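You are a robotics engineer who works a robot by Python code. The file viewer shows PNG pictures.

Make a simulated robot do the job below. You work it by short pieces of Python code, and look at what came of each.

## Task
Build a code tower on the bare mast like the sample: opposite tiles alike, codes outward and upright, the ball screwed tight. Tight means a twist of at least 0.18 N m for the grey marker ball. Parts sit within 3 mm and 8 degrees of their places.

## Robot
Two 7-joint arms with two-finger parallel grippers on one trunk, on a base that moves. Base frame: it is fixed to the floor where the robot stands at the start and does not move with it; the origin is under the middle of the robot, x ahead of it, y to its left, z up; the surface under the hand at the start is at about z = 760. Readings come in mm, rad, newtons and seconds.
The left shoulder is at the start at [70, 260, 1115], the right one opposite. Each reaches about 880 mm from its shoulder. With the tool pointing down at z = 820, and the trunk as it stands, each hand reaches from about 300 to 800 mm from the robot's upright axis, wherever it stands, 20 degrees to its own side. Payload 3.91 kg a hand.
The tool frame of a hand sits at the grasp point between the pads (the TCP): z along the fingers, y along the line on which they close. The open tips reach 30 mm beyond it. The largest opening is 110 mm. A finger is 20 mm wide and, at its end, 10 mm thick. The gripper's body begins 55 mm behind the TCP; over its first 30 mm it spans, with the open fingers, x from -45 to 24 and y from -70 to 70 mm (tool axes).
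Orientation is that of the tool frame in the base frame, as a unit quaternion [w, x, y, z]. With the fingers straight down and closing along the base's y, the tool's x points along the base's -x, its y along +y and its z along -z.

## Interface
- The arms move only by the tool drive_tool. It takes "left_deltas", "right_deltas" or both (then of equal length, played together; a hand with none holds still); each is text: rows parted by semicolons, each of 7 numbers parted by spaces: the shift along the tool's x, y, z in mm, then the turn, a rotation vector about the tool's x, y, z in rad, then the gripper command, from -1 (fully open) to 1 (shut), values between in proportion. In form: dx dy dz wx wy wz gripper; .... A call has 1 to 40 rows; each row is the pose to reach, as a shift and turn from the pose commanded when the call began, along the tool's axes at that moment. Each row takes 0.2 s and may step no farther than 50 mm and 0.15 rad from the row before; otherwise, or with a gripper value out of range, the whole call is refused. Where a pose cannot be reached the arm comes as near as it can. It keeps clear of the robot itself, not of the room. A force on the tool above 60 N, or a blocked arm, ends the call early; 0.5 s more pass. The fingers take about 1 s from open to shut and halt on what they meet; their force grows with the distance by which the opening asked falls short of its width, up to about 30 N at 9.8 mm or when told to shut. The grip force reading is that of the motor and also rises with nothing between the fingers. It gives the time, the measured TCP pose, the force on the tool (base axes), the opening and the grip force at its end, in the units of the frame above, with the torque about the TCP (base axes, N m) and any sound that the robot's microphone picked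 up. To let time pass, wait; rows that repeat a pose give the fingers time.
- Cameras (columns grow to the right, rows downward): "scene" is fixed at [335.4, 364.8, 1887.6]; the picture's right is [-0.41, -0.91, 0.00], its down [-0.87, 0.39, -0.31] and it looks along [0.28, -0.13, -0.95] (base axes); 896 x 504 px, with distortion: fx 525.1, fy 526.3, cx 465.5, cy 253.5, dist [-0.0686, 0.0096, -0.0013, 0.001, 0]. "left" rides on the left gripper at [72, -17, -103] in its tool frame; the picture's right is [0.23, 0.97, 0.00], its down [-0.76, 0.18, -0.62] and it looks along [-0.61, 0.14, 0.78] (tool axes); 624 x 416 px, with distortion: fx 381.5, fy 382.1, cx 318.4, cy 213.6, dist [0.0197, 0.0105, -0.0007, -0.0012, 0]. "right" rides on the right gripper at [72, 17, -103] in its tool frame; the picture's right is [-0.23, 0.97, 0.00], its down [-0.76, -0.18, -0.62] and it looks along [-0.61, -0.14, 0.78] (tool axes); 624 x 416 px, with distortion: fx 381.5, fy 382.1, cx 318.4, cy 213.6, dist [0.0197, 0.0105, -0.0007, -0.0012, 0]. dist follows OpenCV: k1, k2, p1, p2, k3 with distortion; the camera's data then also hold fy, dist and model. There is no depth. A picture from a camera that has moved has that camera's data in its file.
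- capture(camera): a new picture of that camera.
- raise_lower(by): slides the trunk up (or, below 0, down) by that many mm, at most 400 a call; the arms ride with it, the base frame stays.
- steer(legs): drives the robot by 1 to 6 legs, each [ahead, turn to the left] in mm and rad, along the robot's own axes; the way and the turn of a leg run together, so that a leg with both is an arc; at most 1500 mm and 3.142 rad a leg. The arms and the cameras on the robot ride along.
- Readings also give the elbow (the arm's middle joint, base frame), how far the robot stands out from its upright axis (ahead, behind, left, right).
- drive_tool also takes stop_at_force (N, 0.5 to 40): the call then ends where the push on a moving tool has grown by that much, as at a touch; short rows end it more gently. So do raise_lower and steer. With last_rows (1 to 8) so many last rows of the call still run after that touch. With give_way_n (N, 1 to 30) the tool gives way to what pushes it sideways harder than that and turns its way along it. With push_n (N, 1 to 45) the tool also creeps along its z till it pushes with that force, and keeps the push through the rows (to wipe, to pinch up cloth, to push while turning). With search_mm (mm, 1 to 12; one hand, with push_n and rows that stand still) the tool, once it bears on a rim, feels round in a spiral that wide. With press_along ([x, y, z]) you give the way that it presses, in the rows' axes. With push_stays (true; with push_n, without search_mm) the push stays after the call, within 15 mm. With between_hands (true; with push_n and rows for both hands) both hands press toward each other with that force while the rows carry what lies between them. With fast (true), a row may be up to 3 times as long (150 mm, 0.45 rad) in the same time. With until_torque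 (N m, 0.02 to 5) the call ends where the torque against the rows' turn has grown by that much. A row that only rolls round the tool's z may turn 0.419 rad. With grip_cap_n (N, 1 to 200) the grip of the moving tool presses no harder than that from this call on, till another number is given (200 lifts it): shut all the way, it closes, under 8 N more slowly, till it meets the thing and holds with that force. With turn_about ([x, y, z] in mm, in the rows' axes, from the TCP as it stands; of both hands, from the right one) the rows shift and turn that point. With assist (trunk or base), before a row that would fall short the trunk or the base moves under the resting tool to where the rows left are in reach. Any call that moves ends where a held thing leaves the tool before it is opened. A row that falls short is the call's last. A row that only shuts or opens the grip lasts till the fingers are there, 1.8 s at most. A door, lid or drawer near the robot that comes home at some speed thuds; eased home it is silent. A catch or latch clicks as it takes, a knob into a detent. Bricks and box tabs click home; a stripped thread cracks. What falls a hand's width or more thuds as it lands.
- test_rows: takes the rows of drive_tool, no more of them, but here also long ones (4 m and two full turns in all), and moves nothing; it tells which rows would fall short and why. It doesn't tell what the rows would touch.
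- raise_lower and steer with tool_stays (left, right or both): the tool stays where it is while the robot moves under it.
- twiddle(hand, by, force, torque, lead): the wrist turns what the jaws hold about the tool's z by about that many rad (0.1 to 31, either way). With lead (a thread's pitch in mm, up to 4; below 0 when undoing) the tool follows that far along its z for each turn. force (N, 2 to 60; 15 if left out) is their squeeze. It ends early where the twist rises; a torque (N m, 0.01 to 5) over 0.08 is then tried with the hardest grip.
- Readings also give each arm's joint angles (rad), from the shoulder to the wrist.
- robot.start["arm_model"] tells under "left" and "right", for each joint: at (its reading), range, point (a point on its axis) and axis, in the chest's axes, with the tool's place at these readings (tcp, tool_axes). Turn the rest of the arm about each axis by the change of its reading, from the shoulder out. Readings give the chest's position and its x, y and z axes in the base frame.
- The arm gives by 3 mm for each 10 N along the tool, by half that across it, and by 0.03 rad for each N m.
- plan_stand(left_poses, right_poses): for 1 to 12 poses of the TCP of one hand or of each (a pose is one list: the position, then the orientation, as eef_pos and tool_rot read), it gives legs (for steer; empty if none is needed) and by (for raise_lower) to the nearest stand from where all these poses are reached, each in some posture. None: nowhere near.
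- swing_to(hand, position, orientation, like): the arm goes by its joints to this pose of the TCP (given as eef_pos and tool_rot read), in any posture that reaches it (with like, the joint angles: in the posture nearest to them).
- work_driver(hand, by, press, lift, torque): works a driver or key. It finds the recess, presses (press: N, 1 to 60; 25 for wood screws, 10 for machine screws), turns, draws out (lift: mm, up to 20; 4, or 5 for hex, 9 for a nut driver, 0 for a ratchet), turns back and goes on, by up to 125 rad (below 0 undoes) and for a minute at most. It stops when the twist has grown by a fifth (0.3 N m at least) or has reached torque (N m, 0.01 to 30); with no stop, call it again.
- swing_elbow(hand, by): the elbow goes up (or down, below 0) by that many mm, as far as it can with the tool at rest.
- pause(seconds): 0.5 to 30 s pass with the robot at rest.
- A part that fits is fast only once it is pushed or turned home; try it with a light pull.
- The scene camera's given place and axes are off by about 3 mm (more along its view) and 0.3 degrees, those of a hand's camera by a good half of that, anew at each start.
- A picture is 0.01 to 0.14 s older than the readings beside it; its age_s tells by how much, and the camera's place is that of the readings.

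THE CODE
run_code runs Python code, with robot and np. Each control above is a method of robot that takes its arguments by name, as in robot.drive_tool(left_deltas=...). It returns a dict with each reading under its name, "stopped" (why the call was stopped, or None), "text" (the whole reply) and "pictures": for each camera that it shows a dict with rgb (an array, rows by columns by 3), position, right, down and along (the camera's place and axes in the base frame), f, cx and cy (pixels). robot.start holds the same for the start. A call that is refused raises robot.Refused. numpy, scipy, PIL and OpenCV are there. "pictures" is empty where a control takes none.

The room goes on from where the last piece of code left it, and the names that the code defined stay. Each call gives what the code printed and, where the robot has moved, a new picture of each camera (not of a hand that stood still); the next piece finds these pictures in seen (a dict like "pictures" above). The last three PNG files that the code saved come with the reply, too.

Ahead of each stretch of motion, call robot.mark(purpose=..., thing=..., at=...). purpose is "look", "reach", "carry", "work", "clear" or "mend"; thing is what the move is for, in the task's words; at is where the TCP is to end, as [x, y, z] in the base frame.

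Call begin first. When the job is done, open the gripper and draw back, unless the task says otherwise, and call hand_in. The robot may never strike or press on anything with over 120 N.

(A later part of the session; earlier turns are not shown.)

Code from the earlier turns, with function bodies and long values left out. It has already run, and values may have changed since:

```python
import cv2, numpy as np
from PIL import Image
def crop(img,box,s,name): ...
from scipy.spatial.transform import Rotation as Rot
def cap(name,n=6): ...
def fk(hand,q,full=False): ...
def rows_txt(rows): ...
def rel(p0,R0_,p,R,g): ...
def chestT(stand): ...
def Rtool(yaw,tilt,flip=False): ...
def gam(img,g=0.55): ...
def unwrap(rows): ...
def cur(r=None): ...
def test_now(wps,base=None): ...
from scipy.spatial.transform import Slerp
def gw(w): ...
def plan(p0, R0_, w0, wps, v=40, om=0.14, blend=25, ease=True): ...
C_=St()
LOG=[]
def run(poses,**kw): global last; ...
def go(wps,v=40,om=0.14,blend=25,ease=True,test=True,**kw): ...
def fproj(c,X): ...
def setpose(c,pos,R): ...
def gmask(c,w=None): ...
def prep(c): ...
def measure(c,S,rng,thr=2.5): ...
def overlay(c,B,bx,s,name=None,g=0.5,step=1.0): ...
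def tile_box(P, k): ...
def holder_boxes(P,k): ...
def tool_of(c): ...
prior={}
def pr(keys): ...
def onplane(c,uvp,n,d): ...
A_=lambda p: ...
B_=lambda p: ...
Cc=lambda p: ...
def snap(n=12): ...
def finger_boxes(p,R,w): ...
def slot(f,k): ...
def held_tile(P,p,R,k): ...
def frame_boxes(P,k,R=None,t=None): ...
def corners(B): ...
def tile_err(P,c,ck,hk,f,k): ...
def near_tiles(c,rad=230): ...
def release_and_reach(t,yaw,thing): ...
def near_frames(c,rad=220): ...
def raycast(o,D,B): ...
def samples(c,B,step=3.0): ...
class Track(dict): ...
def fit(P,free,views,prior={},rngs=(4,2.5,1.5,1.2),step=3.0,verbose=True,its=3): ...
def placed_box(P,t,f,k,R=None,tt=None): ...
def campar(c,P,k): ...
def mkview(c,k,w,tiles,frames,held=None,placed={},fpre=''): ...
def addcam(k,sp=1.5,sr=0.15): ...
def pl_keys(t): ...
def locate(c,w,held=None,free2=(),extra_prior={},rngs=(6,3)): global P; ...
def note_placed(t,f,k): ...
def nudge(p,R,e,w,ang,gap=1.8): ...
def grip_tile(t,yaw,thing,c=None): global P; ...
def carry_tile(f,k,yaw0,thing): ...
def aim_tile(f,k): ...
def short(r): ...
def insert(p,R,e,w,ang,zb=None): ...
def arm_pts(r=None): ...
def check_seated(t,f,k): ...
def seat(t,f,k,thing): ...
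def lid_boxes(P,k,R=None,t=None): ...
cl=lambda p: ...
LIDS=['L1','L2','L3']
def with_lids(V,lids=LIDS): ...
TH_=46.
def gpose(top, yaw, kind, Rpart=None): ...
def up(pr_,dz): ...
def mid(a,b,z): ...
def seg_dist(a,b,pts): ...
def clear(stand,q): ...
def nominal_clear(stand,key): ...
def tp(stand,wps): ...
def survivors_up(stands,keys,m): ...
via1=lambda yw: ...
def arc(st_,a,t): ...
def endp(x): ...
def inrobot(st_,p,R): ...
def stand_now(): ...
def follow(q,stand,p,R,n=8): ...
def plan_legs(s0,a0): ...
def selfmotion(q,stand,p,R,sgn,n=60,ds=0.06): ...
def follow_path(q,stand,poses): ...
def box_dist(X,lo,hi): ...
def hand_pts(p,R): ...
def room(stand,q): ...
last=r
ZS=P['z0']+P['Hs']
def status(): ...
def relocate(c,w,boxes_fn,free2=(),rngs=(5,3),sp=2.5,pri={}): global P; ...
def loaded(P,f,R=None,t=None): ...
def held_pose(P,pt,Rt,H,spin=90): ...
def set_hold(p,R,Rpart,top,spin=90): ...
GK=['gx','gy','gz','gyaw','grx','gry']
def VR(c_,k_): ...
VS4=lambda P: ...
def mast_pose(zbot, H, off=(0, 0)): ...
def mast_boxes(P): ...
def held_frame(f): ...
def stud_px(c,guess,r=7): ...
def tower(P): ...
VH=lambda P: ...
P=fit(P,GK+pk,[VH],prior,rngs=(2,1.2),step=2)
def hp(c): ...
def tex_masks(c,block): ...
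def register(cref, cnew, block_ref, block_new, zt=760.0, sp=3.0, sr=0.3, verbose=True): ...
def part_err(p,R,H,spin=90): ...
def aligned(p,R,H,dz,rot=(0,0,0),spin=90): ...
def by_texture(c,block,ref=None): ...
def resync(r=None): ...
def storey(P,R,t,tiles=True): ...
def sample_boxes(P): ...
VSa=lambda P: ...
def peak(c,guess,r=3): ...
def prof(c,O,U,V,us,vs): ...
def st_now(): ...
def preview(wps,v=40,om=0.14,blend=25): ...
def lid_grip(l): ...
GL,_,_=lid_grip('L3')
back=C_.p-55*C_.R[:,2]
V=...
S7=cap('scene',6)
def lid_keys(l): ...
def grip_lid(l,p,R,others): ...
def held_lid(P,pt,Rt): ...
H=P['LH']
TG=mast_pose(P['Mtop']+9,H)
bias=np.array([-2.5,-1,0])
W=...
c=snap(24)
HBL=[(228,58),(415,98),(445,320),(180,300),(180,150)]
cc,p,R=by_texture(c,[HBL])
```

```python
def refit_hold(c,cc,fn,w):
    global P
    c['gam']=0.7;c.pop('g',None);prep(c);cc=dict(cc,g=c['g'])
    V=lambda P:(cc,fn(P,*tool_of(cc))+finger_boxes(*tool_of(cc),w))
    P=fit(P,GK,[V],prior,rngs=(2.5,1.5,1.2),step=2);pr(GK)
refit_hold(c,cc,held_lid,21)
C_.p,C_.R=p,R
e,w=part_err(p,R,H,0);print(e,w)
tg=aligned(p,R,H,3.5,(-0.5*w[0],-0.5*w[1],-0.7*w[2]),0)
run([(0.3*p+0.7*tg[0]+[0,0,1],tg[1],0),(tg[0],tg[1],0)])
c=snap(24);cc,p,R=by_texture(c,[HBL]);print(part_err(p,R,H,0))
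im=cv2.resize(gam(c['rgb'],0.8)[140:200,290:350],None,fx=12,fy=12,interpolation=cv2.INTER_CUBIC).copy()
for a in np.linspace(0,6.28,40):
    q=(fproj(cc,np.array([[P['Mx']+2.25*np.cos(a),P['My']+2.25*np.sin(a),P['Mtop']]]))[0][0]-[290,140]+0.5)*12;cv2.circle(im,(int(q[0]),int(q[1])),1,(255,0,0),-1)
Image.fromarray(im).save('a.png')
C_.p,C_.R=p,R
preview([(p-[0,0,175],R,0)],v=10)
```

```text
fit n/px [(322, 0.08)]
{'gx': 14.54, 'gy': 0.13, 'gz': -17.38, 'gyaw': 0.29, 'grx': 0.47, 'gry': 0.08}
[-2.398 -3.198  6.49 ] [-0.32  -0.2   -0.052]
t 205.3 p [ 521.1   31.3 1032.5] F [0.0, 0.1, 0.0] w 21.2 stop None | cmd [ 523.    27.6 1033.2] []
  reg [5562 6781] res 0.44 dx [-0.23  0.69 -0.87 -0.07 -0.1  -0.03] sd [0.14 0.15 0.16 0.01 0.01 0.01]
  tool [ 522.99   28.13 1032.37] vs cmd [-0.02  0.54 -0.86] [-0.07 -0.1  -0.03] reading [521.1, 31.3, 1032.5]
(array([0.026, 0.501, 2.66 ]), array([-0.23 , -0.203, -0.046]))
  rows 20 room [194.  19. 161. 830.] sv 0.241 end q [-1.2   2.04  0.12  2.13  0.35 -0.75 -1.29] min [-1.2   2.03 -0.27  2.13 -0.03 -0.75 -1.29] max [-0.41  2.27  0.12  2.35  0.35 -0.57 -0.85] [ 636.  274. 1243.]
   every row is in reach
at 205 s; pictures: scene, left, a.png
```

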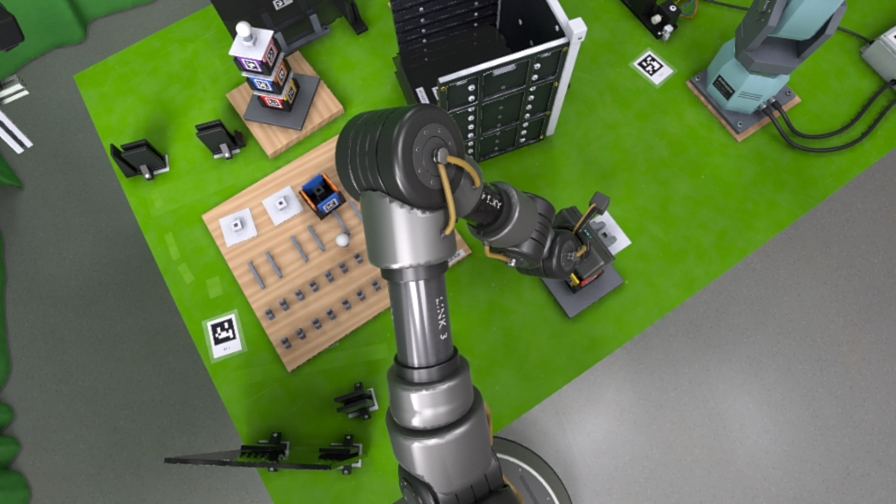

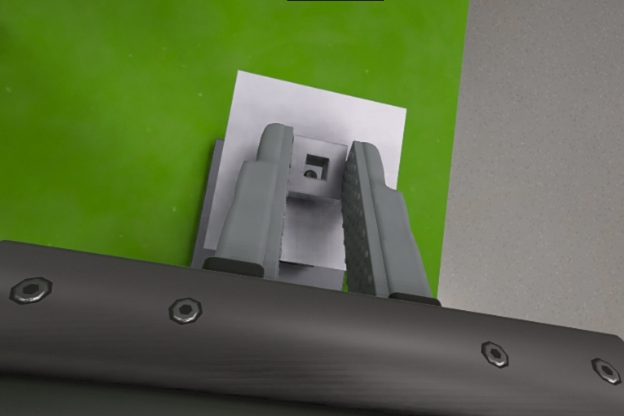

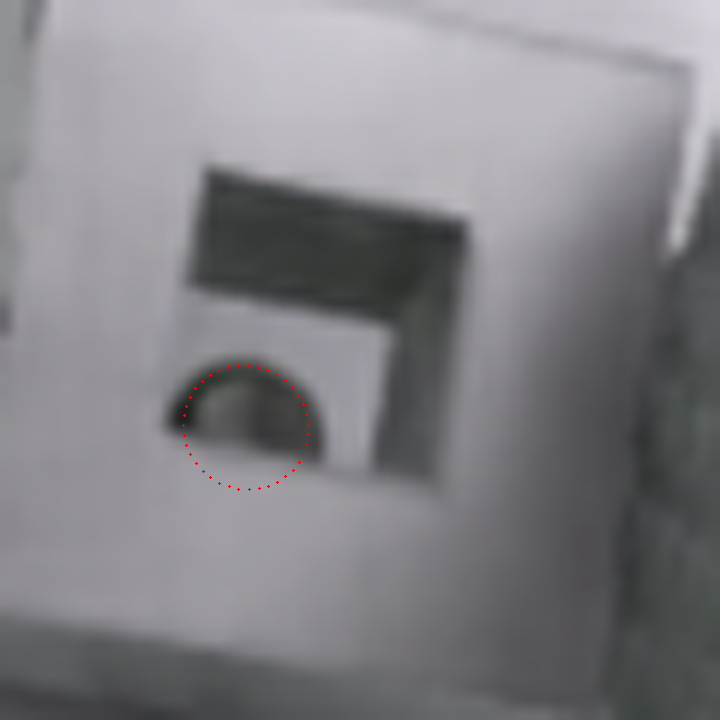

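```python
import inspect
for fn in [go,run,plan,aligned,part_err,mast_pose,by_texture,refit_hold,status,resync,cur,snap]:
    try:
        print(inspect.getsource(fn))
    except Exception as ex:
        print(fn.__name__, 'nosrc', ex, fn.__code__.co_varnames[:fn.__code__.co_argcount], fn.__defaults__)
print(C_.p,C_.R,C_.w,p,H,e)
print({k:round(float(v),2) for k,v in P.items() if np.isscalar(v)})
```

```text
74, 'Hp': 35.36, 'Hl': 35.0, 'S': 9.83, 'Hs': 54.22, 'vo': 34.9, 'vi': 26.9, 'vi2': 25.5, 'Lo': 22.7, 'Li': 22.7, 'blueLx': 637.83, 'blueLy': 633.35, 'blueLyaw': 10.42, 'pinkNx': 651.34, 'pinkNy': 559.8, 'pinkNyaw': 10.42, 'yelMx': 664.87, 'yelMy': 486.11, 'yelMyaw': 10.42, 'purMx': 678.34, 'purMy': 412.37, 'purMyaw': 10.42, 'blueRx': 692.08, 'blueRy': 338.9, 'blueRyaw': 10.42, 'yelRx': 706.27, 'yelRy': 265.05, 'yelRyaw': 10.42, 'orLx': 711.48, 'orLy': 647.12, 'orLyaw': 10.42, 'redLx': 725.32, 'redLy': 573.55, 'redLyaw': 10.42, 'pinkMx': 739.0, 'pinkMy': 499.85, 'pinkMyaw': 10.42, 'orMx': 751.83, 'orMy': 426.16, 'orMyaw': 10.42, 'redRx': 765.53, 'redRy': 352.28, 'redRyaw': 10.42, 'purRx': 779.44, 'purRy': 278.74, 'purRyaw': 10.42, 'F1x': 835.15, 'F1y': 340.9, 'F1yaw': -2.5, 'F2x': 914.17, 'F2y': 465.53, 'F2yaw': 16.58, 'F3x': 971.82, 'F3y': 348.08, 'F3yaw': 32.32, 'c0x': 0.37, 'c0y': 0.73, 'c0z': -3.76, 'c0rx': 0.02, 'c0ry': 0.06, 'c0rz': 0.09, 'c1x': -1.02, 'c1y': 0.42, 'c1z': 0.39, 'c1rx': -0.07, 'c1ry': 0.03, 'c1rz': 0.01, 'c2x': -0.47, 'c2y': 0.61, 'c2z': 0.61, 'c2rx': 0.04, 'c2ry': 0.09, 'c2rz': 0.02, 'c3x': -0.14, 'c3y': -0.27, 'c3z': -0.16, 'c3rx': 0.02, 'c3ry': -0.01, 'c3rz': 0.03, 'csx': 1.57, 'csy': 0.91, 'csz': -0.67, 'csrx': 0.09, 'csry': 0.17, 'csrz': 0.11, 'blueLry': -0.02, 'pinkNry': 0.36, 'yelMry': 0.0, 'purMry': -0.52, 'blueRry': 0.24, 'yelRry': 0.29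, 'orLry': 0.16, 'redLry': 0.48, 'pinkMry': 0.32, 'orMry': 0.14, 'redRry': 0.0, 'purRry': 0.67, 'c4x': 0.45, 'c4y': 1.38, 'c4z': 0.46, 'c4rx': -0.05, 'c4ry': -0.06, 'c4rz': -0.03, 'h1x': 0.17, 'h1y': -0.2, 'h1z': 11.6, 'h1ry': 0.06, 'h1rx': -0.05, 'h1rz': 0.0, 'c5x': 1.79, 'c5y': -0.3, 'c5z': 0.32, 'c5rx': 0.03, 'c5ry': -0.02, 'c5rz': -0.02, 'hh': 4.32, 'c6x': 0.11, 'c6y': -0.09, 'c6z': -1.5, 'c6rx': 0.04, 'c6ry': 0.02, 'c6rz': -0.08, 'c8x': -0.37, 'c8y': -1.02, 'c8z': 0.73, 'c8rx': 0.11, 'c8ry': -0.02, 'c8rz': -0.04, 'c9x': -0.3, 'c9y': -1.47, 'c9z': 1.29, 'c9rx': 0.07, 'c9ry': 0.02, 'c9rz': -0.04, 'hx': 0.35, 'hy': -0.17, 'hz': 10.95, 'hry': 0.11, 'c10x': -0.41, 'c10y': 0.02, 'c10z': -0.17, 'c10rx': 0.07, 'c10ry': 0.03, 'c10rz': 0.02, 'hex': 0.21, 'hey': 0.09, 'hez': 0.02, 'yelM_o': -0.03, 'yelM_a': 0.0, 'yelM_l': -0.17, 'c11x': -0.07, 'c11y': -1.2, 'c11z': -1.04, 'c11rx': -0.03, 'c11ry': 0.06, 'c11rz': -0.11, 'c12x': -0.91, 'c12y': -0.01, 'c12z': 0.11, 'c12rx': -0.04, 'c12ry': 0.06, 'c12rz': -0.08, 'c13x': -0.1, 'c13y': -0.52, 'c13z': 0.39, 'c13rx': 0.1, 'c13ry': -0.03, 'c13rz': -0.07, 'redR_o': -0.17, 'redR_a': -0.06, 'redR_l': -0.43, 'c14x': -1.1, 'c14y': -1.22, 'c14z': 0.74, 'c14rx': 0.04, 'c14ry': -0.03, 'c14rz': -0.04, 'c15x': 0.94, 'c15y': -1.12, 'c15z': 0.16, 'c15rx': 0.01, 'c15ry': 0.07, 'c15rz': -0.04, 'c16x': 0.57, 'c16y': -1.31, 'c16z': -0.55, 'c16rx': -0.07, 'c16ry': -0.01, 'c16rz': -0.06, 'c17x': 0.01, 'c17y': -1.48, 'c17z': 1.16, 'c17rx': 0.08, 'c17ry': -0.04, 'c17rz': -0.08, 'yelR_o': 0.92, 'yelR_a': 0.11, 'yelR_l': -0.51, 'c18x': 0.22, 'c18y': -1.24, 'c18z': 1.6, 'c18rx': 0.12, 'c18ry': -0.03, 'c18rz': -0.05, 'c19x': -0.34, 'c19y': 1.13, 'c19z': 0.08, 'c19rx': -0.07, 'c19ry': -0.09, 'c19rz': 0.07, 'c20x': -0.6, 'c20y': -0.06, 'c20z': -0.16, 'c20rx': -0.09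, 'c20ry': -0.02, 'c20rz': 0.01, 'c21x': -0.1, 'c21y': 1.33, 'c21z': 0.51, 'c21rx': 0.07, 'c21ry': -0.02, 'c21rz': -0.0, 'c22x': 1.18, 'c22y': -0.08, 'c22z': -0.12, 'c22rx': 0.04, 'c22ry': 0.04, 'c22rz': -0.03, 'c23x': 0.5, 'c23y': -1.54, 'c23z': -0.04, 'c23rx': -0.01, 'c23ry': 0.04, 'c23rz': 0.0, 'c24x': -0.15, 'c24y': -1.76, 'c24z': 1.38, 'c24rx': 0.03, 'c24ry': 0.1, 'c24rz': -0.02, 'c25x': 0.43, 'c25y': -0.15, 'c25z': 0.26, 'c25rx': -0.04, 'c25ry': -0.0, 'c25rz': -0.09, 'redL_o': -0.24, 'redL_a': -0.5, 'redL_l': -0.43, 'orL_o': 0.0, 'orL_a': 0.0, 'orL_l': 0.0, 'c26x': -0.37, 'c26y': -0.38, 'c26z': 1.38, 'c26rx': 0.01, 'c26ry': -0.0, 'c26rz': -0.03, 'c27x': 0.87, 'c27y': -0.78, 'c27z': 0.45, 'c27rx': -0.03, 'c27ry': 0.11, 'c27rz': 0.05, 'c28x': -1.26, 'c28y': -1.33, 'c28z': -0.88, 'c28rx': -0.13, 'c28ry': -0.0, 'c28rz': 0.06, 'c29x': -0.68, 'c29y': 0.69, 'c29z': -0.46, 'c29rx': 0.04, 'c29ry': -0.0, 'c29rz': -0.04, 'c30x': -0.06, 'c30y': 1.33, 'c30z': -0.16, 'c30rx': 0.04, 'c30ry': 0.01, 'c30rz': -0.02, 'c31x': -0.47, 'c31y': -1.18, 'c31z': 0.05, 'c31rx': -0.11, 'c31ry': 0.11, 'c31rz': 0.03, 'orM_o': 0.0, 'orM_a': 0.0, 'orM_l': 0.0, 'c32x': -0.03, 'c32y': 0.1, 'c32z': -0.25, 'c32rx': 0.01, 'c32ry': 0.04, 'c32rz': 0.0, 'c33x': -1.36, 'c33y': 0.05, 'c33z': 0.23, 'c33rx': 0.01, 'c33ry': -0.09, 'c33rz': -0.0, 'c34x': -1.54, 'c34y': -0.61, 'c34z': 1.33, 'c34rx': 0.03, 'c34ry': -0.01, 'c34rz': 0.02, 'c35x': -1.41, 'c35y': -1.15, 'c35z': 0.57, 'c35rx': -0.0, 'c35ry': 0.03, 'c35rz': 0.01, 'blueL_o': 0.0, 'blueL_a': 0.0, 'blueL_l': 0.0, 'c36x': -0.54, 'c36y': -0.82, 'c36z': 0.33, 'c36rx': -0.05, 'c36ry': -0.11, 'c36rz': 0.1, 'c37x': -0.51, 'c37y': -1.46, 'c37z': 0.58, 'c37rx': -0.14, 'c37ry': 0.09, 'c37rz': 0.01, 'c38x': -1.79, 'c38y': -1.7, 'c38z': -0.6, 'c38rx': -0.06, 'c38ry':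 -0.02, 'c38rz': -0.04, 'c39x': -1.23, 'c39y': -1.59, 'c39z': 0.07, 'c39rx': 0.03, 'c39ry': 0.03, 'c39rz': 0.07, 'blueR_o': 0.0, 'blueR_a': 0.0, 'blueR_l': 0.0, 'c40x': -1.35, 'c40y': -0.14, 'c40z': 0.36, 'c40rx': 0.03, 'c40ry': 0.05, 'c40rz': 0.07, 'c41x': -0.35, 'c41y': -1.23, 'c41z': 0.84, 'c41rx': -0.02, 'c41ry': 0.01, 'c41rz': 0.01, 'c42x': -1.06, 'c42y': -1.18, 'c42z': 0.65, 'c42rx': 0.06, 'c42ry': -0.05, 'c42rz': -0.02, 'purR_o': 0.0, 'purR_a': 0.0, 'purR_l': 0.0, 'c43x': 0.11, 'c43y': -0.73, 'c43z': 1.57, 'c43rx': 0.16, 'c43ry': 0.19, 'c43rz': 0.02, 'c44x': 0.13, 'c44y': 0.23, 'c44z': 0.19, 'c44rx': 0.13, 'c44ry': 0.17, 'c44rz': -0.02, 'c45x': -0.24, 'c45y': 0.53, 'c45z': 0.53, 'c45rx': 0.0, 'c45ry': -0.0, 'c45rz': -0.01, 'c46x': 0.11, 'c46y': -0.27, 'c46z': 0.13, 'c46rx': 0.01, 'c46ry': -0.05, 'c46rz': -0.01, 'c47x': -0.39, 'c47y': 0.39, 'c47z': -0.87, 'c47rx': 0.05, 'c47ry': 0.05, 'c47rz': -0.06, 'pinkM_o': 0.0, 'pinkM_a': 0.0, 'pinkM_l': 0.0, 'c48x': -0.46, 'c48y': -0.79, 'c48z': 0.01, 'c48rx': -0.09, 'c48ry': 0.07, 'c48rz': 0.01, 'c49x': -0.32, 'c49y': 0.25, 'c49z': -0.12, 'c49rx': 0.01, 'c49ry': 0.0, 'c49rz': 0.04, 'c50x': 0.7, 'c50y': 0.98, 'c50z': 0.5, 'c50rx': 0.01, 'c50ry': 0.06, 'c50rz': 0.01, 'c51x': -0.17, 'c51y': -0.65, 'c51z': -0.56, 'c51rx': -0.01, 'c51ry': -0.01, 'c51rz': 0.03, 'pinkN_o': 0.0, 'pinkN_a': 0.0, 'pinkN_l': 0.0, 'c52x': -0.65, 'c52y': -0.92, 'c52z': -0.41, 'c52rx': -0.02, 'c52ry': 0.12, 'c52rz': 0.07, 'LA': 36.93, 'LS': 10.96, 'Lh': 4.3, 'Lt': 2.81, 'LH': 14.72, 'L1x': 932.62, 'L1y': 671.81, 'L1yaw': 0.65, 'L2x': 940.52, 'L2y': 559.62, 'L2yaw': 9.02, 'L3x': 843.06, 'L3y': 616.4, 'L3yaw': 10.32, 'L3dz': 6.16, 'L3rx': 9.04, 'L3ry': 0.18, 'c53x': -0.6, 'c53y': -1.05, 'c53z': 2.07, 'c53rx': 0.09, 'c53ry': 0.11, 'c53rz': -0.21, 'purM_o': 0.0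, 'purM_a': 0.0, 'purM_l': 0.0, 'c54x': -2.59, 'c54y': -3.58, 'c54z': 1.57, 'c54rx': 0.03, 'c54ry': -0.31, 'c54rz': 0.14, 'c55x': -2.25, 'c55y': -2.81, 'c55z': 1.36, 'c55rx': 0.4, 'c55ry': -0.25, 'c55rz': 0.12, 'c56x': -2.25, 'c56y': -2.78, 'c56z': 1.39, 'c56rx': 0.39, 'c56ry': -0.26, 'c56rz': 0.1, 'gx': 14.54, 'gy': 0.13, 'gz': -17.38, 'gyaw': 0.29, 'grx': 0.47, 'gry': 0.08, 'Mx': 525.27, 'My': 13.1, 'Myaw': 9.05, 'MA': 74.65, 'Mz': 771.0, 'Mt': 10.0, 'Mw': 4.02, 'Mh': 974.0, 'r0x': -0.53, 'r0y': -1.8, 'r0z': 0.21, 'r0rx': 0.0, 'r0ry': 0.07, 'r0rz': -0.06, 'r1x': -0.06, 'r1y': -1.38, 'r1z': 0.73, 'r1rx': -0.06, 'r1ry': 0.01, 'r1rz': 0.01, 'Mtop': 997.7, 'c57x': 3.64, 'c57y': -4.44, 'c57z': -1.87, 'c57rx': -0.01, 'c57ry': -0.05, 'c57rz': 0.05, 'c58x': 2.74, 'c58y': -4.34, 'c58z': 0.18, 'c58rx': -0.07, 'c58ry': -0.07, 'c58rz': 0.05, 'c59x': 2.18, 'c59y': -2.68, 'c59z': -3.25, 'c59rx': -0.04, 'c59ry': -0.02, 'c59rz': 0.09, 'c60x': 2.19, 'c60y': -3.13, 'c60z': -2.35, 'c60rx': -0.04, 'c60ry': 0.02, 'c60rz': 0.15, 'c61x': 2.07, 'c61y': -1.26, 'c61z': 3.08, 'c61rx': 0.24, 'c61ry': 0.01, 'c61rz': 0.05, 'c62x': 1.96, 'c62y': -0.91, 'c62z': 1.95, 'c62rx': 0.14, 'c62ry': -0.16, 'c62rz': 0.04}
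at 205 s; pictures: none, as the robot has not moved
```

```python
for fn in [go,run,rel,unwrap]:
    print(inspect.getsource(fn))
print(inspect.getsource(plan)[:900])
e,rot=part_err(p,R,H,0);print(e,rot,P['Hs'],P['z0'])
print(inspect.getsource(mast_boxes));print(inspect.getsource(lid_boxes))
```

```text
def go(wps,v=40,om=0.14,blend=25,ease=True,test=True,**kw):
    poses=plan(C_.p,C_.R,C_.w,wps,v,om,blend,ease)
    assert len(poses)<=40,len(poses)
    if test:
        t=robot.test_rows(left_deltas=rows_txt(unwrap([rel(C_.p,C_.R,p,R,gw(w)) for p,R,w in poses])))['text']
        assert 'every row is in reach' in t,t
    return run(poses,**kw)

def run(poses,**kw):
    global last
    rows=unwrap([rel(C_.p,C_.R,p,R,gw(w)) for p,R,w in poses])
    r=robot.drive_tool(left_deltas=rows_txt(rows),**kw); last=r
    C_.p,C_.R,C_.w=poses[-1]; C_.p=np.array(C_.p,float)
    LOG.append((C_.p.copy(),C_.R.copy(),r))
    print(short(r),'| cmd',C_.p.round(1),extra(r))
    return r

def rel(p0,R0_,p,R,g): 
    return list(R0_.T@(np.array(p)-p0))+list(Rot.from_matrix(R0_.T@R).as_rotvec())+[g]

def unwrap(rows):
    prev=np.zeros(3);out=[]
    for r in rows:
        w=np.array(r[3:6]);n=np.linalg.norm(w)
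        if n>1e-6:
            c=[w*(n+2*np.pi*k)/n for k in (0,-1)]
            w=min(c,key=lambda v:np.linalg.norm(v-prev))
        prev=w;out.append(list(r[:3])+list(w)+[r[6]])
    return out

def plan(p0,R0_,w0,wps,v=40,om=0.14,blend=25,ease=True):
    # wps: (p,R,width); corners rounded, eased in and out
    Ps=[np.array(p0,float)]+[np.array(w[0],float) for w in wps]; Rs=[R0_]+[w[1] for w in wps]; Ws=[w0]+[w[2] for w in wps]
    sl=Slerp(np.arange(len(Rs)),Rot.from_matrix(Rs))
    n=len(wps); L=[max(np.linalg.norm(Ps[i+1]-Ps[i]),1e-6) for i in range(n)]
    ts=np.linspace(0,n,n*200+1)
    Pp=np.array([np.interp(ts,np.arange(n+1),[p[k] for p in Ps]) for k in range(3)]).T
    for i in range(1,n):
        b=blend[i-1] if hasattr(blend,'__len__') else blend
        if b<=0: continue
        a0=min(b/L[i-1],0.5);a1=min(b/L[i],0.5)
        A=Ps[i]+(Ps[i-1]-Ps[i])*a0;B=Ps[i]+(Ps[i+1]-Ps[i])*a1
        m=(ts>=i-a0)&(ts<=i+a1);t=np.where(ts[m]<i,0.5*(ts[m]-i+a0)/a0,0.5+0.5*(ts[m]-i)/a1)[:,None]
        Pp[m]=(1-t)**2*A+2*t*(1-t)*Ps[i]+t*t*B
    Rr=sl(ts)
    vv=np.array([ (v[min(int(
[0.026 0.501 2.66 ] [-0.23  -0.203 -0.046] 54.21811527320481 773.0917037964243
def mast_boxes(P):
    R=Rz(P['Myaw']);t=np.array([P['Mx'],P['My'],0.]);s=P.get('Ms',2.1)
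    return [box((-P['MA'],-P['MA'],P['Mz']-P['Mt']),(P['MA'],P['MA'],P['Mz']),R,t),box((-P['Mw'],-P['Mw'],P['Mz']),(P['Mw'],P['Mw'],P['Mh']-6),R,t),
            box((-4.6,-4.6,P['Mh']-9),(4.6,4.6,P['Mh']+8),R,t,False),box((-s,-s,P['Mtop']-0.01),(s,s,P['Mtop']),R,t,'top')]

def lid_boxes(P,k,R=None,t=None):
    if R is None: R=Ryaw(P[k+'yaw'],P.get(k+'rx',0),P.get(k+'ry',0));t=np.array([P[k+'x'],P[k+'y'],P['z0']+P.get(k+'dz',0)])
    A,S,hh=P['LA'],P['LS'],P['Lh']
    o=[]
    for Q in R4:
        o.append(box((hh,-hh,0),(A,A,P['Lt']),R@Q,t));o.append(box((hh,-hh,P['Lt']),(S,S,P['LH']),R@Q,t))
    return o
at 205 s; pictures: none, as the robot has not moved
```

```python
robot.mark(purpose='carry',thing='lid',at=[523,27.6,864])
pa,Ra=aligned(p,R,H,e[2],-rot*0.7,0);print(pa)
C_.p,C_.R=p.copy(),R.copy()
ps=[(pa-[0,0,d],Ra,0) for d in [0.7]+list(np.arange(4,45,3.5))]
r=run(ps,stop_at_force=4);print(r['stopped']);status()
```

```text
[ 523.031   27.54  1032.419]
t 208.4 p [520.4  30.4 989. ] F [-0.6, -0.2, 0.6] w 21.2 stop None | cmd [523.   27.5 989.9] []
None
  q [-0.53  2.18 -0.21  2.32 -0.   -0.63 -0.94] elbow [612.2, 311.3, 1376.0] room chassis/mast/panel/zmin [256.  19. 161. 962.]
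at 208 s; pictures: scene, left
```

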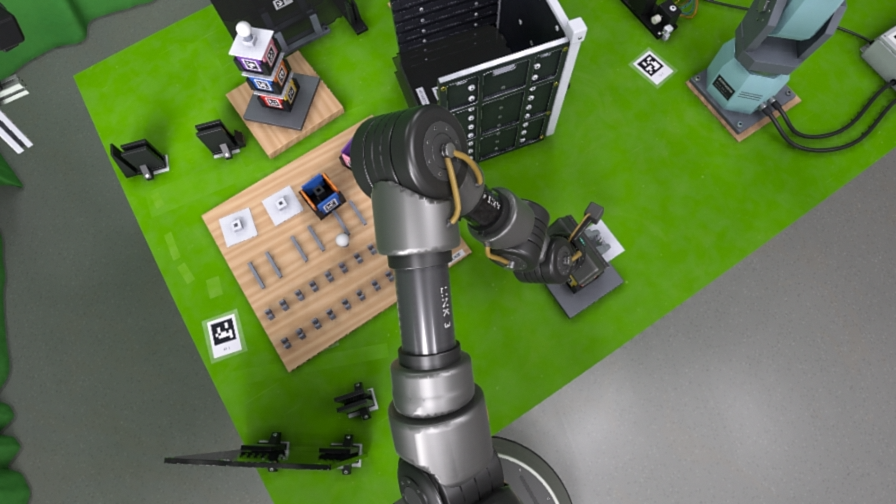

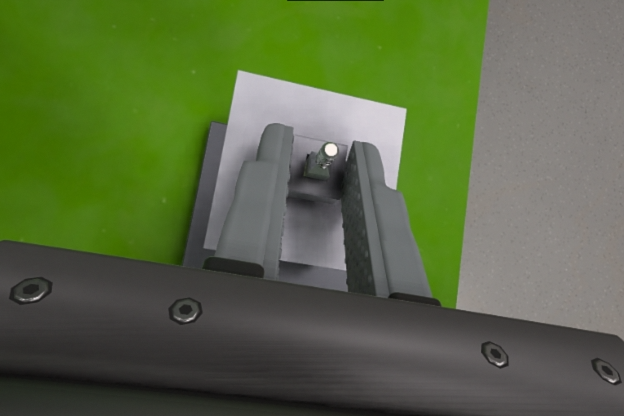

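```python
p0=C_.p.copy();Ra=C_.R
ps=[(np.array([p0[0],p0[1],z]),Ra,0) for z in np.arange(p0[2]-5,871,-5)]
r=run(ps,stop_at_force=12,give_way_n=3);print(r['stopped']);status()
if not r['stopped']:
    p1=C_.p.copy()
    ps=[(p1-[0,0,d],Ra,0) for d in np.arange(2,19,1.5)]
    r=run(ps,stop_at_force=4);print(r['text'][:900]);status()
```

```text
t 213.5 p [519.2  31.4 874.8] F [-0.2, 0.2, 0.3] w 21.2 stop None | cmd [523.   27.5 874.9] []
None
  q [-1.09  2.03  0.09  2.16  0.26 -0.74 -1.24] elbow [637.5, 282.8, 1258.7] room chassis/mast/panel/zmin [200.  19. 161. 847.]
t 216.0 p [520.4  30.4 863.1] F [-0.1, -1.0, 1.4] w 21.2 stop stopped in row 10 (left hand): the force on the tool changed by as much as was asked; the commanded pose now lies on the row's line, as far along as the tool got | cmd [523.   27.5 856.4] ["stopped in row 10 (left hand): the force on the tool changed by as much as was asked; the commanded pose now lies on the row's line, as far along as the tool got"]
time: 216.0
left_eef_pos: [520.4, 30.4, 863.1]
left_tool_rot: [0.257, 0.699, -0.599, 0.293]
left_contact_force: [-0.1, -1.0, 1.4]
left_wrist_torque: [-0.04, -0.04, 0.0]
left_grip_width: 21.2
left_finger_force: 30.0
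left_joint angles: [-1.162, 2.04, 0.112, 2.135, 0.309, -0.742, -1.262]
left_elbow: [636.4, 274.8, 1249.3]
right_eef_pos: [52.6, 137.5, 1209.7]
right_tool_rot: [-0.003, 0.667, 0.745, 0.001]
right_contact_force: [-0.1, 0.1, -0.2]
right_wrist_torque: [0.01, 0.02, 0.02]
right_grip_width: 109.9
right_finger_force: 0.1
right_joint angles: [2.278, 0.045, -1.346, 2.023, -1.428, 0.74, -2.597]
right_elbow: [-190.6, 72.9, 1460.5]
left joints allow a turn about the tool's z of: [1.745, -4.189]
trunk travel left (down, up): [-717.0, 223.0]
robot x, y, heading: [17.6, 457.5, -1.462]
stands out: [502.0, 284.0, 680.0, 323.0]
chest position: [18.7, 451.6, 1206.5]
chest axes: [[0.1076, -0.9942,
  q [-1.16  2.04  0.11  2.13  0.31 -0.74 -1.26] elbow [636.4, 274.8, 1249.3] room chassis/mast/panel/zmin [194.  20. 161. 833.]
at 216 s; pictures: scene, left
```

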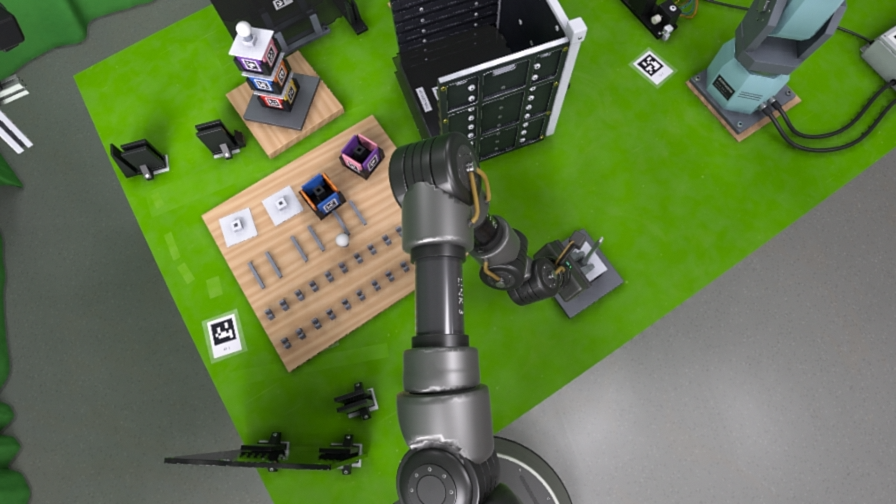

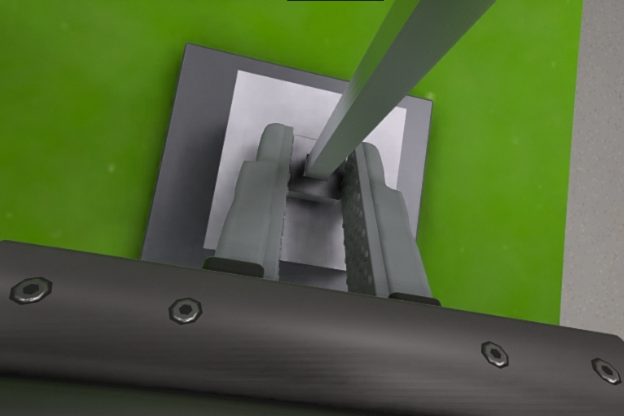

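```python
resync();print(C_.p,ZS)
f='F2';G=gpose((P[f+'x'],P[f+'y'],ZS),P[f+'yaw']-90,'F');print(G[0])
back=C_.p-55*C_.R[:,2]
w0=C_.w;C_.w=31
wps=[(back,C_.R,31),(np.array([680,250,925.]),Rtool(-76,TH_,True),27),(G[0]+[-25,-20,52],G[1],27),(G[0]+[0,0,40],G[1],27)]
preview(wps,v=[18,40,40,20],om=0.14,blend=[25,80,20]);C_.w=w0
```

```text
[523.031  27.54  863.7  ] 827.3098190696292
[910.284 478.559 838.31 ]
  rows 20 room [134.  20.  99. 839.] sv 0.055 end q [-0.87  1.26 -2.65 -0.13  1.01 -1.14  0.38] min [-1.13  1.26 -2.65 -0.13  0.22 -1.14 -1.56] max [-0.19  2.02  0.1   2.31  1.63  0.03  0.38] [ 627.  563. 1145.]
   every row is in reach
at 216 s; pictures: scene
```

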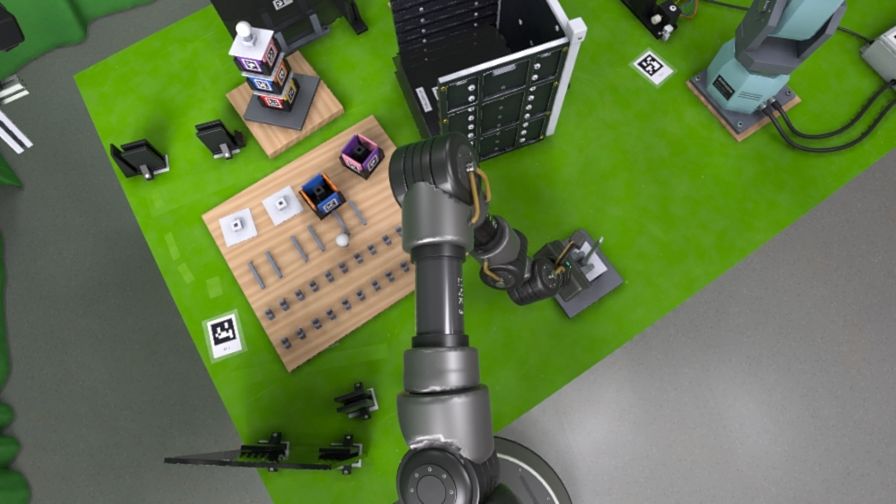

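```python
st_=st_now();q=np.array(last['left_joint angles']);c_,Rc_=chestT(st_);pp,RRr,pts,_=fk('left',q,True);W=c_+pts@Rc_.T
print(st_,W.round(0));print(np.linalg.norm(np.diff(W,axis=0),axis=1).round(1))
print([ (j['range']) for j in robot.start['arm_model']['left']['joints']] if 'joints' in robot.start['arm_model']['left'] else robot.start['arm_model']['left'])
tcp=c_+Rc_@pp;Rt=Rc_@RRr;print((W[5]-tcp)@Rt,(W[6]-tcp)@Rt,(W[4]-tcp)@Rt)
for f in('F2','F3'):
    G=gpose((P[f+'x'],P[f+'y'],ZS),P[f+'yaw']-90,'F');wr=G[0]+G[1]@((W[5]-tcp)@Rt);print(f,wr.round(0),np.linalg.norm(wr-W[1]).round(0))
for l in('L1','L2'):
    G,_,_=lid_grip(l);wr=G[0]+G[1]@((W[5]-tcp)@Rt);print(l,wr.round(0),np.linalg.norm(wr-W[1]).round(0))
```

```text
(18.7, 451.6, np.float64(-83.82305086199179), 1206.5) [[ 213.  402. 1207.]
 [ 285.  410. 1207.]
 [ 390.  374. 1227.]
 [ 637.  275. 1248.]
 [ 546.  202. 1044.]
 [ 501.  165.  994.]
 [ 507.  126.  955.]]
[ 72.3 113.6 266.7 234.2  77.5  55. ]
{'at': [-0.38851, 2.39128, 0.33022, 1.93225, -1.08123, 0.61732, 2.39424], 'range': [[-1.15192, 2.96706], [-0.40143, 2.56563], [-2.56563, 2.56563], [0.03491, 2.51327], [-1.46608, 1.46608], [-2.00713, 2.00713], [-3.00197, 3.00197]], 'point': [[69.8, 187.6, 0.1], [69.8, 259.9, 0.1], [101.3, 337.3, 77.0], [204.4, 510.5, 251.6], [408.5, 420.3, 180.6], [441.4, 450.8, 117.4], [441.4, 450.8, 62.4]], 'axis': [[0.0, -1.0, -0.0002], [0.9255, 0.0001, -0.3787], [-0.277, -0.6817, -0.6771], [0.0558, 0.6921, -0.7196], [-0.5983, -0.5538, -0.5791], [-0.6792, 0.734, -0.0003], [-0.0004, 0.0, 1.0]], 'slides': [False, False, False, False, False, False, False], 'tcp': [441.5, 450.8, -72.6], 'tool_axes': [[-1.0, 0.0007, -0.0004], [0.0007, 1.0, 0.0], [0.0004, 0.0, -1.0]]}
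[   0.065   -0.011 -190.   ] [   0.046   -0.    -135.   ] [  16.044  -49.907 -247.114]
F2 [871. 610. 970.] 663.0
F3 [892. 475. 970.] 654.0
L1 [781. 670. 937.] 622.0
L2 [791. 536. 937.] 587.0
at 216 s; pictures: none, as the robot has not moved
```

```python
for j4 in (0.035,0.1,0.2,0.3,0.4,0.5,0.6,0.8,1.0):
    qq=q.copy();qq[3]=j4;_,_,pts,_=fk('left',qq,True);print(j4,np.linalg.norm(pts[5]-pts[1]).round(1),end=' | ')
print()
f='F2';G=gpose((P[f+'x'],P[f+'y'],ZS),P[f+'yaw']-90,'F')
w0=C_.w;C_.w=31
poses=plan(C_.p,C_.R,31,wps,[18,40,40,20],0.14,[25,80,20]);C_.w=w0
qq=q.copy();off=tcp-C_.p
for pz,Rr,_ in poses:
    qq,sv=follow(qq,st_,pz+off,Rr);_,_,pts,_=fk('left',qq,True);print(pz.round(0),qq.round(2),round(sv,3),(c_+Rc_@pts[3]).round(0),np.linalg.norm(pts[5]-pts[1]).round(0))
```

```text
0.035 685.8 | 0.1 687.0 | 0.2 687.6 | 0.3 686.5 | 0.4 683.6 | 0.5 679.1 | 0.6 672.9 | 0.8 655.5 | 1.0 631.7 | 
[522.  33. 869.] [-1.13  2.02  0.1   2.16  0.31 -0.75 -1.29] 0.239 [ 640.  284. 1249.] 383.0
[521.  45. 880.] [-1.06  1.98  0.05  2.21  0.29 -0.76 -1.32] 0.23 [ 645.  302. 1254.] 369.0
[520.  58. 892.] [-0.95  1.93 -0.02  2.26  0.26 -0.77 -1.35] 0.222 [ 651.  324. 1258.] 354.0
[529.  79. 903.] [-0.72  1.85 -0.21  2.31  0.22 -0.74 -1.4 ] 0.192 [ 658.  363. 1260.] 341.0
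[555. 109. 907.] [-0.4   1.84 -0.62  2.31  0.32 -0.66 -1.48] 0.213 [ 658.  394. 1275.] 340.0
[581. 138. 911.] [-0.34  1.92 -0.86  2.3   0.52 -0.56 -1.53] 0.257 [ 652.  395. 1301.] 344.0
[607. 168. 915.] [-0.31  1.97 -1.04  2.27  0.67 -0.46 -1.56] 0.292 [ 647.  397. 1319.] 351.0
[633. 197. 918.] [-0.29  2.   -1.2   2.23  0.78 -0.36 -1.56] 0.325 [ 643.  400. 1331.] 363.0
[659. 226. 920.] [-0.28  2.02 -1.33  2.17  0.88 -0.27 -1.54] 0.357 [ 641.  404. 1336.] 378.0
[686. 255. 921.] [-0.27  2.01 -1.45  2.09  0.96 -0.19 -1.51] 0.387 [ 642.  409. 1335.] 399.0
[714. 284. 919.] [-0.26  1.99 -1.55  1.98  1.04 -0.11 -1.46] 0.417 [ 644.  415. 1328.] 423.0
[741. 312. 915.] [-0.25  1.95 -1.64  1.86  1.11 -0.04 -1.39] 0.431 [ 648.  424. 1315.] 451.0
[769. 340. 910.] [-0.24  1.9  -1.73  1.71  1.18  0.01 -1.31] 0.393 [ 652.  433. 1298.] 480.0
[796. 368. 905.] [-0.22  1.83 -1.83  1.54  1.27  0.03 -1.2 ] 0.336 [ 656.  443. 1276.] 511.0
[824. 396. 901.] [-0.19  1.75 -1.96  1.33  1.37  0.03 -1.07] 0.26 [ 659.  455. 1247.] 543.0
[851. 424. 896.] [-0.19  1.63 -2.15  1.03  1.51 -0.07 -0.86] 0.16 [ 660.  468. 1205.] 576.0
[879. 452. 891.] [-0.46  1.42 -2.35  0.48  1.63 -0.51 -0.47] 0.074 [ 648.  503. 1147.] 609.0
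[896. 467. 885.] [-0.9   1.27 -2.32 -0.09  1.32 -0.88  0.07] 0.055 [ 624.  566. 1139.] 631.0
[906. 475. 881.] [-0.89  1.27 -2.56 -0.13  1.11 -1.08  0.29] 0.084 [ 626.  564. 1145.] 643.0
[910. 479. 878.] [-0.87  1.26 -2.65 -0.13  1.01 -1.14  0.38] 0.09 [ 627.  563. 1145.] 649.0
at 216 s; pictures: none, as the robot has not moved
```

```python
from scipy.optimize import least_squares
RG=np.array(robot.start['arm_model']['left']['range'])
def postures(p,R,st_,n=60,seed=0):
    c,Rc=chestT(st_);pt=Rc.T@(np.array(p)-c);Rt=Rc.T@R;rs=np.random.RandomState(seed);out=[]
    for i in range(n):
        q0=rs.uniform(RG[:,0],RG[:,1])
        def res(q):
            pp,RRr=fk('left',q);return np.r_[(pt-pp)/300,Rot.from_matrix(Rt@RRr.T).as_rotvec()]
        s=least_squares(res,q0,bounds=(RG[:,0],RG[:,1]),max_nfev=60)
        if s.cost<1e-8: out.append(s.x)
    return np.array(out)
for f in('F2','F3'):
    G=gpose((P[f+'x'],P[f+'y'],ZS),P[f+'yaw']-90,'F')
    Q=postures(G[0]+off,G[1],st_,70);print(f,len(Q))
    for qq in Q[np.argsort(Q[:,2])][::2]:
        _,_,pts,_=fk('left',qq,True);print(qq.round(2),(c_+Rc_@pts[3]).round(0),room(st_,qq).round(0))
```

```text
F2 35
[ 1.86  2.07 -2.56  0.75 -0.12  0.93 -1.97] [ 607.  598. 1134.] [261. 446.  86. 808.]
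[ 1.86  2.07 -2.56  0.75 -0.12  0.93 -1.97] [ 607.  598. 1134.] [261. 446.  86. 808.]
[ 2.01  2.06 -2.39  0.61 -0.64  0.92 -2.41] [ 612.  581. 1119.] [261. 443.  86. 808.]
[ 2.94  2.14 -0.41  0.43 -0.85 -1.6   2.02] [ 602.  511. 1024.] [261. 409.  86. 808.]
[-0.67  1.07 -0.34  0.07  0.91  1.18 -1.02] [ 599.  540. 1038.] [261. 423.  78. 808.]
[-0.81  1.1  -0.32  0.22  0.93  1.05 -1.01] [ 603.  556. 1061.] [261. 432.  78. 808.]
[-0.88  1.11 -0.3   0.29  0.92  1.   -1.03] [ 605.  562. 1071.] [261. 434.  79. 808.]
[-0.91  1.12 -0.28  0.32  0.91  0.99 -1.04] [ 606.  564. 1076.] [261. 435.  79. 808.]
[-0.92  1.12 -0.27  0.33  0.9   0.98 -1.05] [ 607.  565. 1078.] [261. 435.  80. 808.]
[ 2.68  1.91 -0.03  0.06  0.91 -1.29  0.43] [ 631.  531. 1109.] [261. 427. 102. 808.]
[ 2.67  1.91 -0.02  0.05  0.9  -1.28  0.43] [ 631.  532. 1110.] [261. 428. 101. 808.]
[ 2.66  1.91  0.    0.04  0.9  -1.28  0.44] [ 630.  534. 1110.] [261. 429. 101. 808.]
[-0.64  1.23  0.22  0.07 -0.91  1.19 -2.71] [ 636.  496. 1092.] [261. 410. 110. 808.]
[-0.96  1.15  0.68  0.37 -0.89  0.96 -2.67] [ 626.  546. 1109.] [261. 432.  96. 808.]
[-1.11  1.09  0.76  0.57 -0.7   0.92 -2.47] [ 614.  576. 1117.] [261. 442.  88. 808.]
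[ 0.06  1.06  2.33  0.61  0.64 -1.71  0.73] [ 623.  457. 1040.] [261. 380. 111. 808.]
[-0.07  1.16  2.54  0.37  0.89 -1.56  0.48] [ 633.  483. 1076.] [261. 400. 110. 808.]
[-0.09  1.17  2.56  0.35  0.9  -1.54  0.46] [ 634.  486. 1078.] [261. 402. 110. 808.]
F3 37
[ 2.07  1.94 -2.56  0.83 -0.26  0.51 -1.79] [ 631.  542. 1126.] [140. 433. 103. 808.]
[-0.16  1.34 -1.97  0.25  1.08  0.05 -0.18] [ 641.  480. 1095.] [140. 401. 116. 808.]
[-0.15  1.35 -1.94  0.3   1.07  0.07 -0.23] [ 643.  477. 1100.] [140. 401. 118. 808.]
[-0.2   1.39 -1.75  0.42  1.02  0.15 -0.37] [ 647.  474. 1112.] [140. 402. 121. 808.]
[-0.29  1.23 -1.61  0.04  1.06  0.3  -0.21] [ 624.  493. 1058.] [140. 403. 102. 808.]
[-0.28  1.41 -1.57  0.48  0.98  0.2  -0.46] [ 649.  475. 1120.] [140. 403. 122. 808.]
[-0.5   1.43 -1.2   0.57  0.89  0.29 -0.61] [ 650.  479. 1130.] [140. 408. 123. 808.]
[-0.66  1.44 -0.95  0.62  0.83  0.33 -0.69] [ 650.  483. 1136.] [140. 411. 123. 808.]
[-0.83  1.43 -0.69  0.66  0.76  0.37 -0.78] [ 650.  487. 1140.] [140. 414. 123. 808.]
[-1.15  1.24  0.48  0.84 -0.08  0.52 -1.62] [ 635.  539. 1136.] [140. 433. 107. 808.]
[-1.01  1.18  0.63  0.81 -0.37  0.49 -1.9 ] [ 629.  543. 1118.] [140. 432. 100. 808.]
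[-0.85  1.14  0.77  0.72 -0.65  0.42 -2.18] [ 627.  536. 1099.] [140. 428.  97. 808.]
[-0.58  1.13  0.97  0.5  -0.96  0.23 -2.59] [ 630.  509. 1082.] [140. 415. 102. 808.]
[ 2.85  1.91  1.54  0.04  1.05  0.31 -0.21] [ 624.  493. 1058.] [140. 403. 102. 808.]
[-0.26  1.1   1.7   0.24 -1.08 -0.54  2.96] [ 629.  489. 1067.] [140. 402. 106. 808.]
[-0.17  1.03  1.86  0.34 -1.06 -0.77  2.86] [ 619.  483. 1042.] [140. 396. 101. 808.]
[ 0.43  0.89  2.07  0.84 -0.19 -1.45  1.77] [ 602.  366. 1002.] [140. 299. 131. 808.]
[ 0.27  0.9   2.12  0.72 -0.65 -1.36  2.23] [601. 403. 997.] [140. 331. 121. 808.]
[ 0.55  1.25  2.56  0.4   1.03 -0.88  0.39] [ 650.  417. 1103.] [140. 365. 133. 808.]
at 216 s; pictures: none, as the robot has not moved
```

```python
f='F2';G=gpose((P[f+'x'],P[f+'y'],ZS),P[f+'yaw']-90,'F')
base=(C_.p,C_.R)
for m in (0,10,20,30):
    d=np.array([m,0.3*m,0])
    seq=[(w[0],w[1]) for w in wps[:2]]+[(G[0]+[-25,-20,52]+d,G[1]),(G[0]+[0,0,40]+d,G[1]),(G[0]+d,G[1]),(G[0]+[0,0,85]+d,G[1]),(np.array([745,235,1060.]),Rtool(-78,TH_,True)),mast_pose(P['Mtop']+9,54.2)]
    print(m,test_now(seq,base)[:400])
```

```text
0 left hand would fall short: row 3, 4, 5, 6, 7 (row 3: joint 3, 5 at its end (1 is at the shoulder); short by 43.0 mm and 0.0 rad; another posture of the arm reaches the last pose; with assist the robot looks for a place from which the rows are in reach)
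10 left hand would fall short: row 3, 4, 5, 6, 7 (row 3: joint 3, 5 at its end (1 is at the shoulder); short by 51.0 mm and 0.0 rad; another posture of the arm reaches the last pose; with assist the robot looks for a place from which the rows are in reach)
20 left hand would fall short: row 3, 4, 5, 6, 7 (row 3: joint 3, 5 at its end (1 is at the shoulder); short by 58.0 mm and 0.0 rad; another posture of the arm reaches the last pose; with assist the robot looks for a place from which the rows are in reach)
30 left hand would fall short: row 3, 4, 5, 6, 7 (row 3: joint 3, 5 at its end (1 is at the shoulder); short by 68.0 mm and 0.0 rad; another posture of the arm reaches the last pose; with assist the robot looks for a place from which the rows are in reach)
at 216 s; pictures: scene
```

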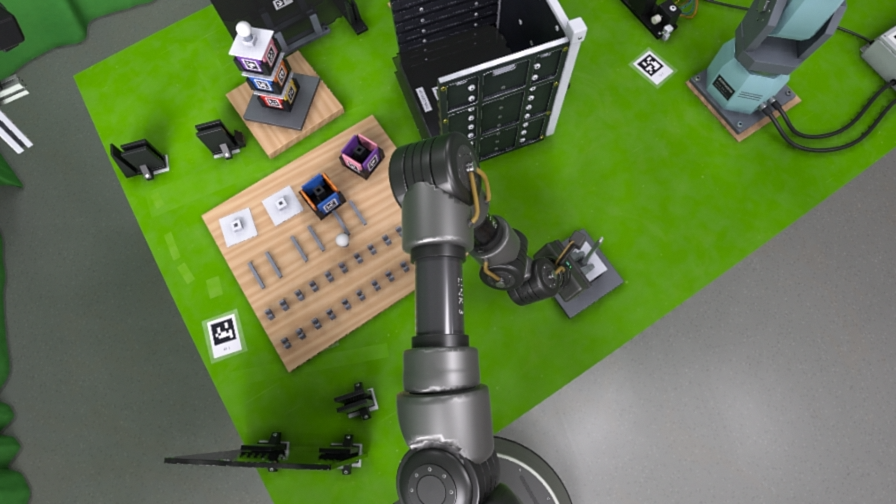

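```python
for pz,Rr,r in LOG[-22:]:
    if 'left_joint angles' in r: print(round(r['time'],1),pz.round(0),np.round(r['left_joint angles'],2),r['left_elbow'],np.round(r['robot x, y, heading'],2),r['chest position'][2])
def tfine(wps,v=50,om=0.15,blend=25):
    poses=plan(C_.p,C_.R,31,wps,v,om,blend,False)
    if len(poses)>40: poses=[poses[i] for i in np.linspace(0,len(poses)-1,40).round().astype(int)]
    return len(poses),robot.test_rows(left_deltas=rows_txt(unwrap([rel(C_.p,C_.R,p,R,gw(w)) for p,R,w in poses])))['text'][:330]
for m in (0,10,20,30):
    d=np.array([m,0.3*m,0])
    seq=wps[:2]+[(G[0]+[-25,-20,52]+d,G[1],27),(G[0]+[0,0,40]+d,G[1],27),(G[0]+d,G[1],27),(G[0]+[0,0,85]+d,G[1],27),(np.array([745,235,1060.]),Rtool(-78,TH_,True),27),mast_pose(P['Mtop']+9,54.2)+(27,)]
    print(m,tfine(seq,blend=[25,80,20,0,0,30,60]))
```

```text
151.7 [997. 365. 838.] [-1.04  2.19 -0.24  0.98 -0.3   0.86 -1.55] [747.5, 293.6, 1194.7] [186.5   -0.4   -0.64] 1114.1
156.0 [837. 370. 893.] [-0.08  1.75 -1.1   1.27  0.35  1.08 -2.08] [642.4, 459.3, 1251.7] [186.5   -0.4   -0.64] 1208.6
160.5 [742. 339. 920.] [ 0.34  2.03 -1.98  1.96  0.82  0.27 -1.8 ] [602.4, 447.0, 1335.4] [147.    37.3   -0.81] 1208.4
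166.8 [836. 354. 878.] [ 0.86  1.72 -2.53  1.05  1.09  0.55 -1.21] [650.8, 497.5, 1215.7] [ 17.6  457.5   -1.46] 1208.7
169.0 [836. 354. 838.] [ 1.58  1.93 -2.58  1.14  0.23  0.78 -1.83] [629.6, 566.3, 1184.7] [ 17.6  457.6   -1.46] 1211.3
169.6 [835. 353. 839.] [ 1.59  1.93 -2.58  1.14  0.22  0.78 -1.84] [627.2, 565.6, 1183.1] [ 17.6  457.6   -1.46] 1211.3
173.9 [ 678.   62. 1082.] [ 0.63  1.88 -0.72  1.99 -0.64 -0.06 -1.22] [644.9, 487.6, 1301.2] [ 17.6  457.6   -1.46] 1208.5
175.3 [ 598.   37. 1065.] [ 0.55  1.71 -0.49  2.18 -0.88 -0.3  -1.04] [659.2, 447.1, 1256.9] [ 17.6  457.6   -1.46] 1208.5
177.0 [ 523.   26. 1069.] [ 1.09  1.38 -0.69  2.37 -1.47 -0.44 -0.65] [657.8, 358.3, 1185.9] [ 17.6  457.6   -1.46] 1205.3
181.1 [ 523.   25. 1005.] [ 0.98  1.45 -0.93  2.33 -1.09 -0.62 -0.84] [661.7, 382.1, 1184.4] [ 17.6  457.6   -1.46] 1206.2
187.5 [523.  25. 857.] [ 0.55  1.39 -1.12  2.13 -0.26 -0.76 -1.44] [654.9, 387.8, 1134.2] [ 17.6  457.6   -1.46] 1206.2
189.0 [523.  26. 831.] [ 0.52  1.37 -1.13  2.1  -0.2  -0.76 -1.49] [655.9, 385.2, 1122.9] [ 17.6  457.5   -1.46] 1206.2
190.3 [523.  26. 832.] [ 0.51  1.37 -1.13  2.1  -0.18 -0.76 -1.5 ] [651.8, 389.4, 1124.8] [ 17.6  457.5   -1.46] 1206.1
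191.5 [523.  26. 843.] [ 0.52  1.36 -1.13  2.09 -0.21 -0.76 -1.49] [651.8, 387.3, 1123.8] [ 17.6  457.5   -1.46] 1206.2
196.4 [830. 605. 843.] [ 0.41  1.83 -2.22  1.7   0.16 -0.71 -0.12] [648.1, 495.7, 1268.9] [ 17.6  457.6   -1.46] 1208.2
198.5 [830. 609. 811.] [ 0.33  1.73 -2.21  1.65  0.18 -0.74 -0.02] [654.3, 481.3, 1231.0] [ 17.6  457.6   -1.46] 1205.0
199.1 [830. 609. 811.] [ 0.33  1.74 -2.2   1.65  0.17 -0.72 -0.03] [653.9, 479.2, 1234.0] [ 17.6  457.6   -1.46] 1205.1
204.5 [ 520.   27. 1039.] [-0.4   2.29 -0.26  2.35 -0.04 -0.56 -0.83] [586.0, 320.5, 1419.9] [ 17.6  457.6   -1.46] 1208.1
205.3 [ 523.   28. 1033.] [-0.39  2.27 -0.27  2.35 -0.04 -0.57 -0.85] [591.0, 328.2, 1414.3] [ 17.6  457.6   -1.46] 1207.8
208.4 [523.  28. 990.] [-0.53  2.18 -0.21  2.32 -0.   -0.63 -0.94] [612.2, 311.3, 1376.0] [ 17.6  457.6   -1.46] 1207.8
213.5 [523.  28. 875.] [-1.09  2.03  0.09  2.16  0.26 -0.74 -1.24] [637.5, 282.8, 1258.7] [ 17.6  457.6   -1.46] 1207.8
216.0 [523.  28. 856.] [-1.16  2.04  0.11  2.13  0.31 -0.74 -1.26] [636.4, 274.8, 1249.3] [ 17.6  457.5   -1.46] 1206.5
0 (28, 'every row is in reach')
10 (28, 'every row is in reach')
20 (29, 'left hand would fall short: row 17, 18, 19, 20, 21, 22, 23, 24, 25, 26, 27, 28, 29 (row 17: joint 4, 7 at its end (1 is at the shoulder); short by 31.0 mm and 0.0 rad; another posture of the arm reaches the last pose; with assist the robot looks for a place from which the rows are in reach)')
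30 (29, 'left hand would fall short: row 17, 18, 19, 20, 21, 22, 23, 24, 25, 26, 27, 28, 29 (row 17: joint 4, 7 at its end (1 is at the shoulder); short by 17.0 mm and 0.0 rad; another posture of the arm reaches the last pose; with assist the robot looks for a place from which the rows are in reach)')
at 216 s; pictures: scene
```

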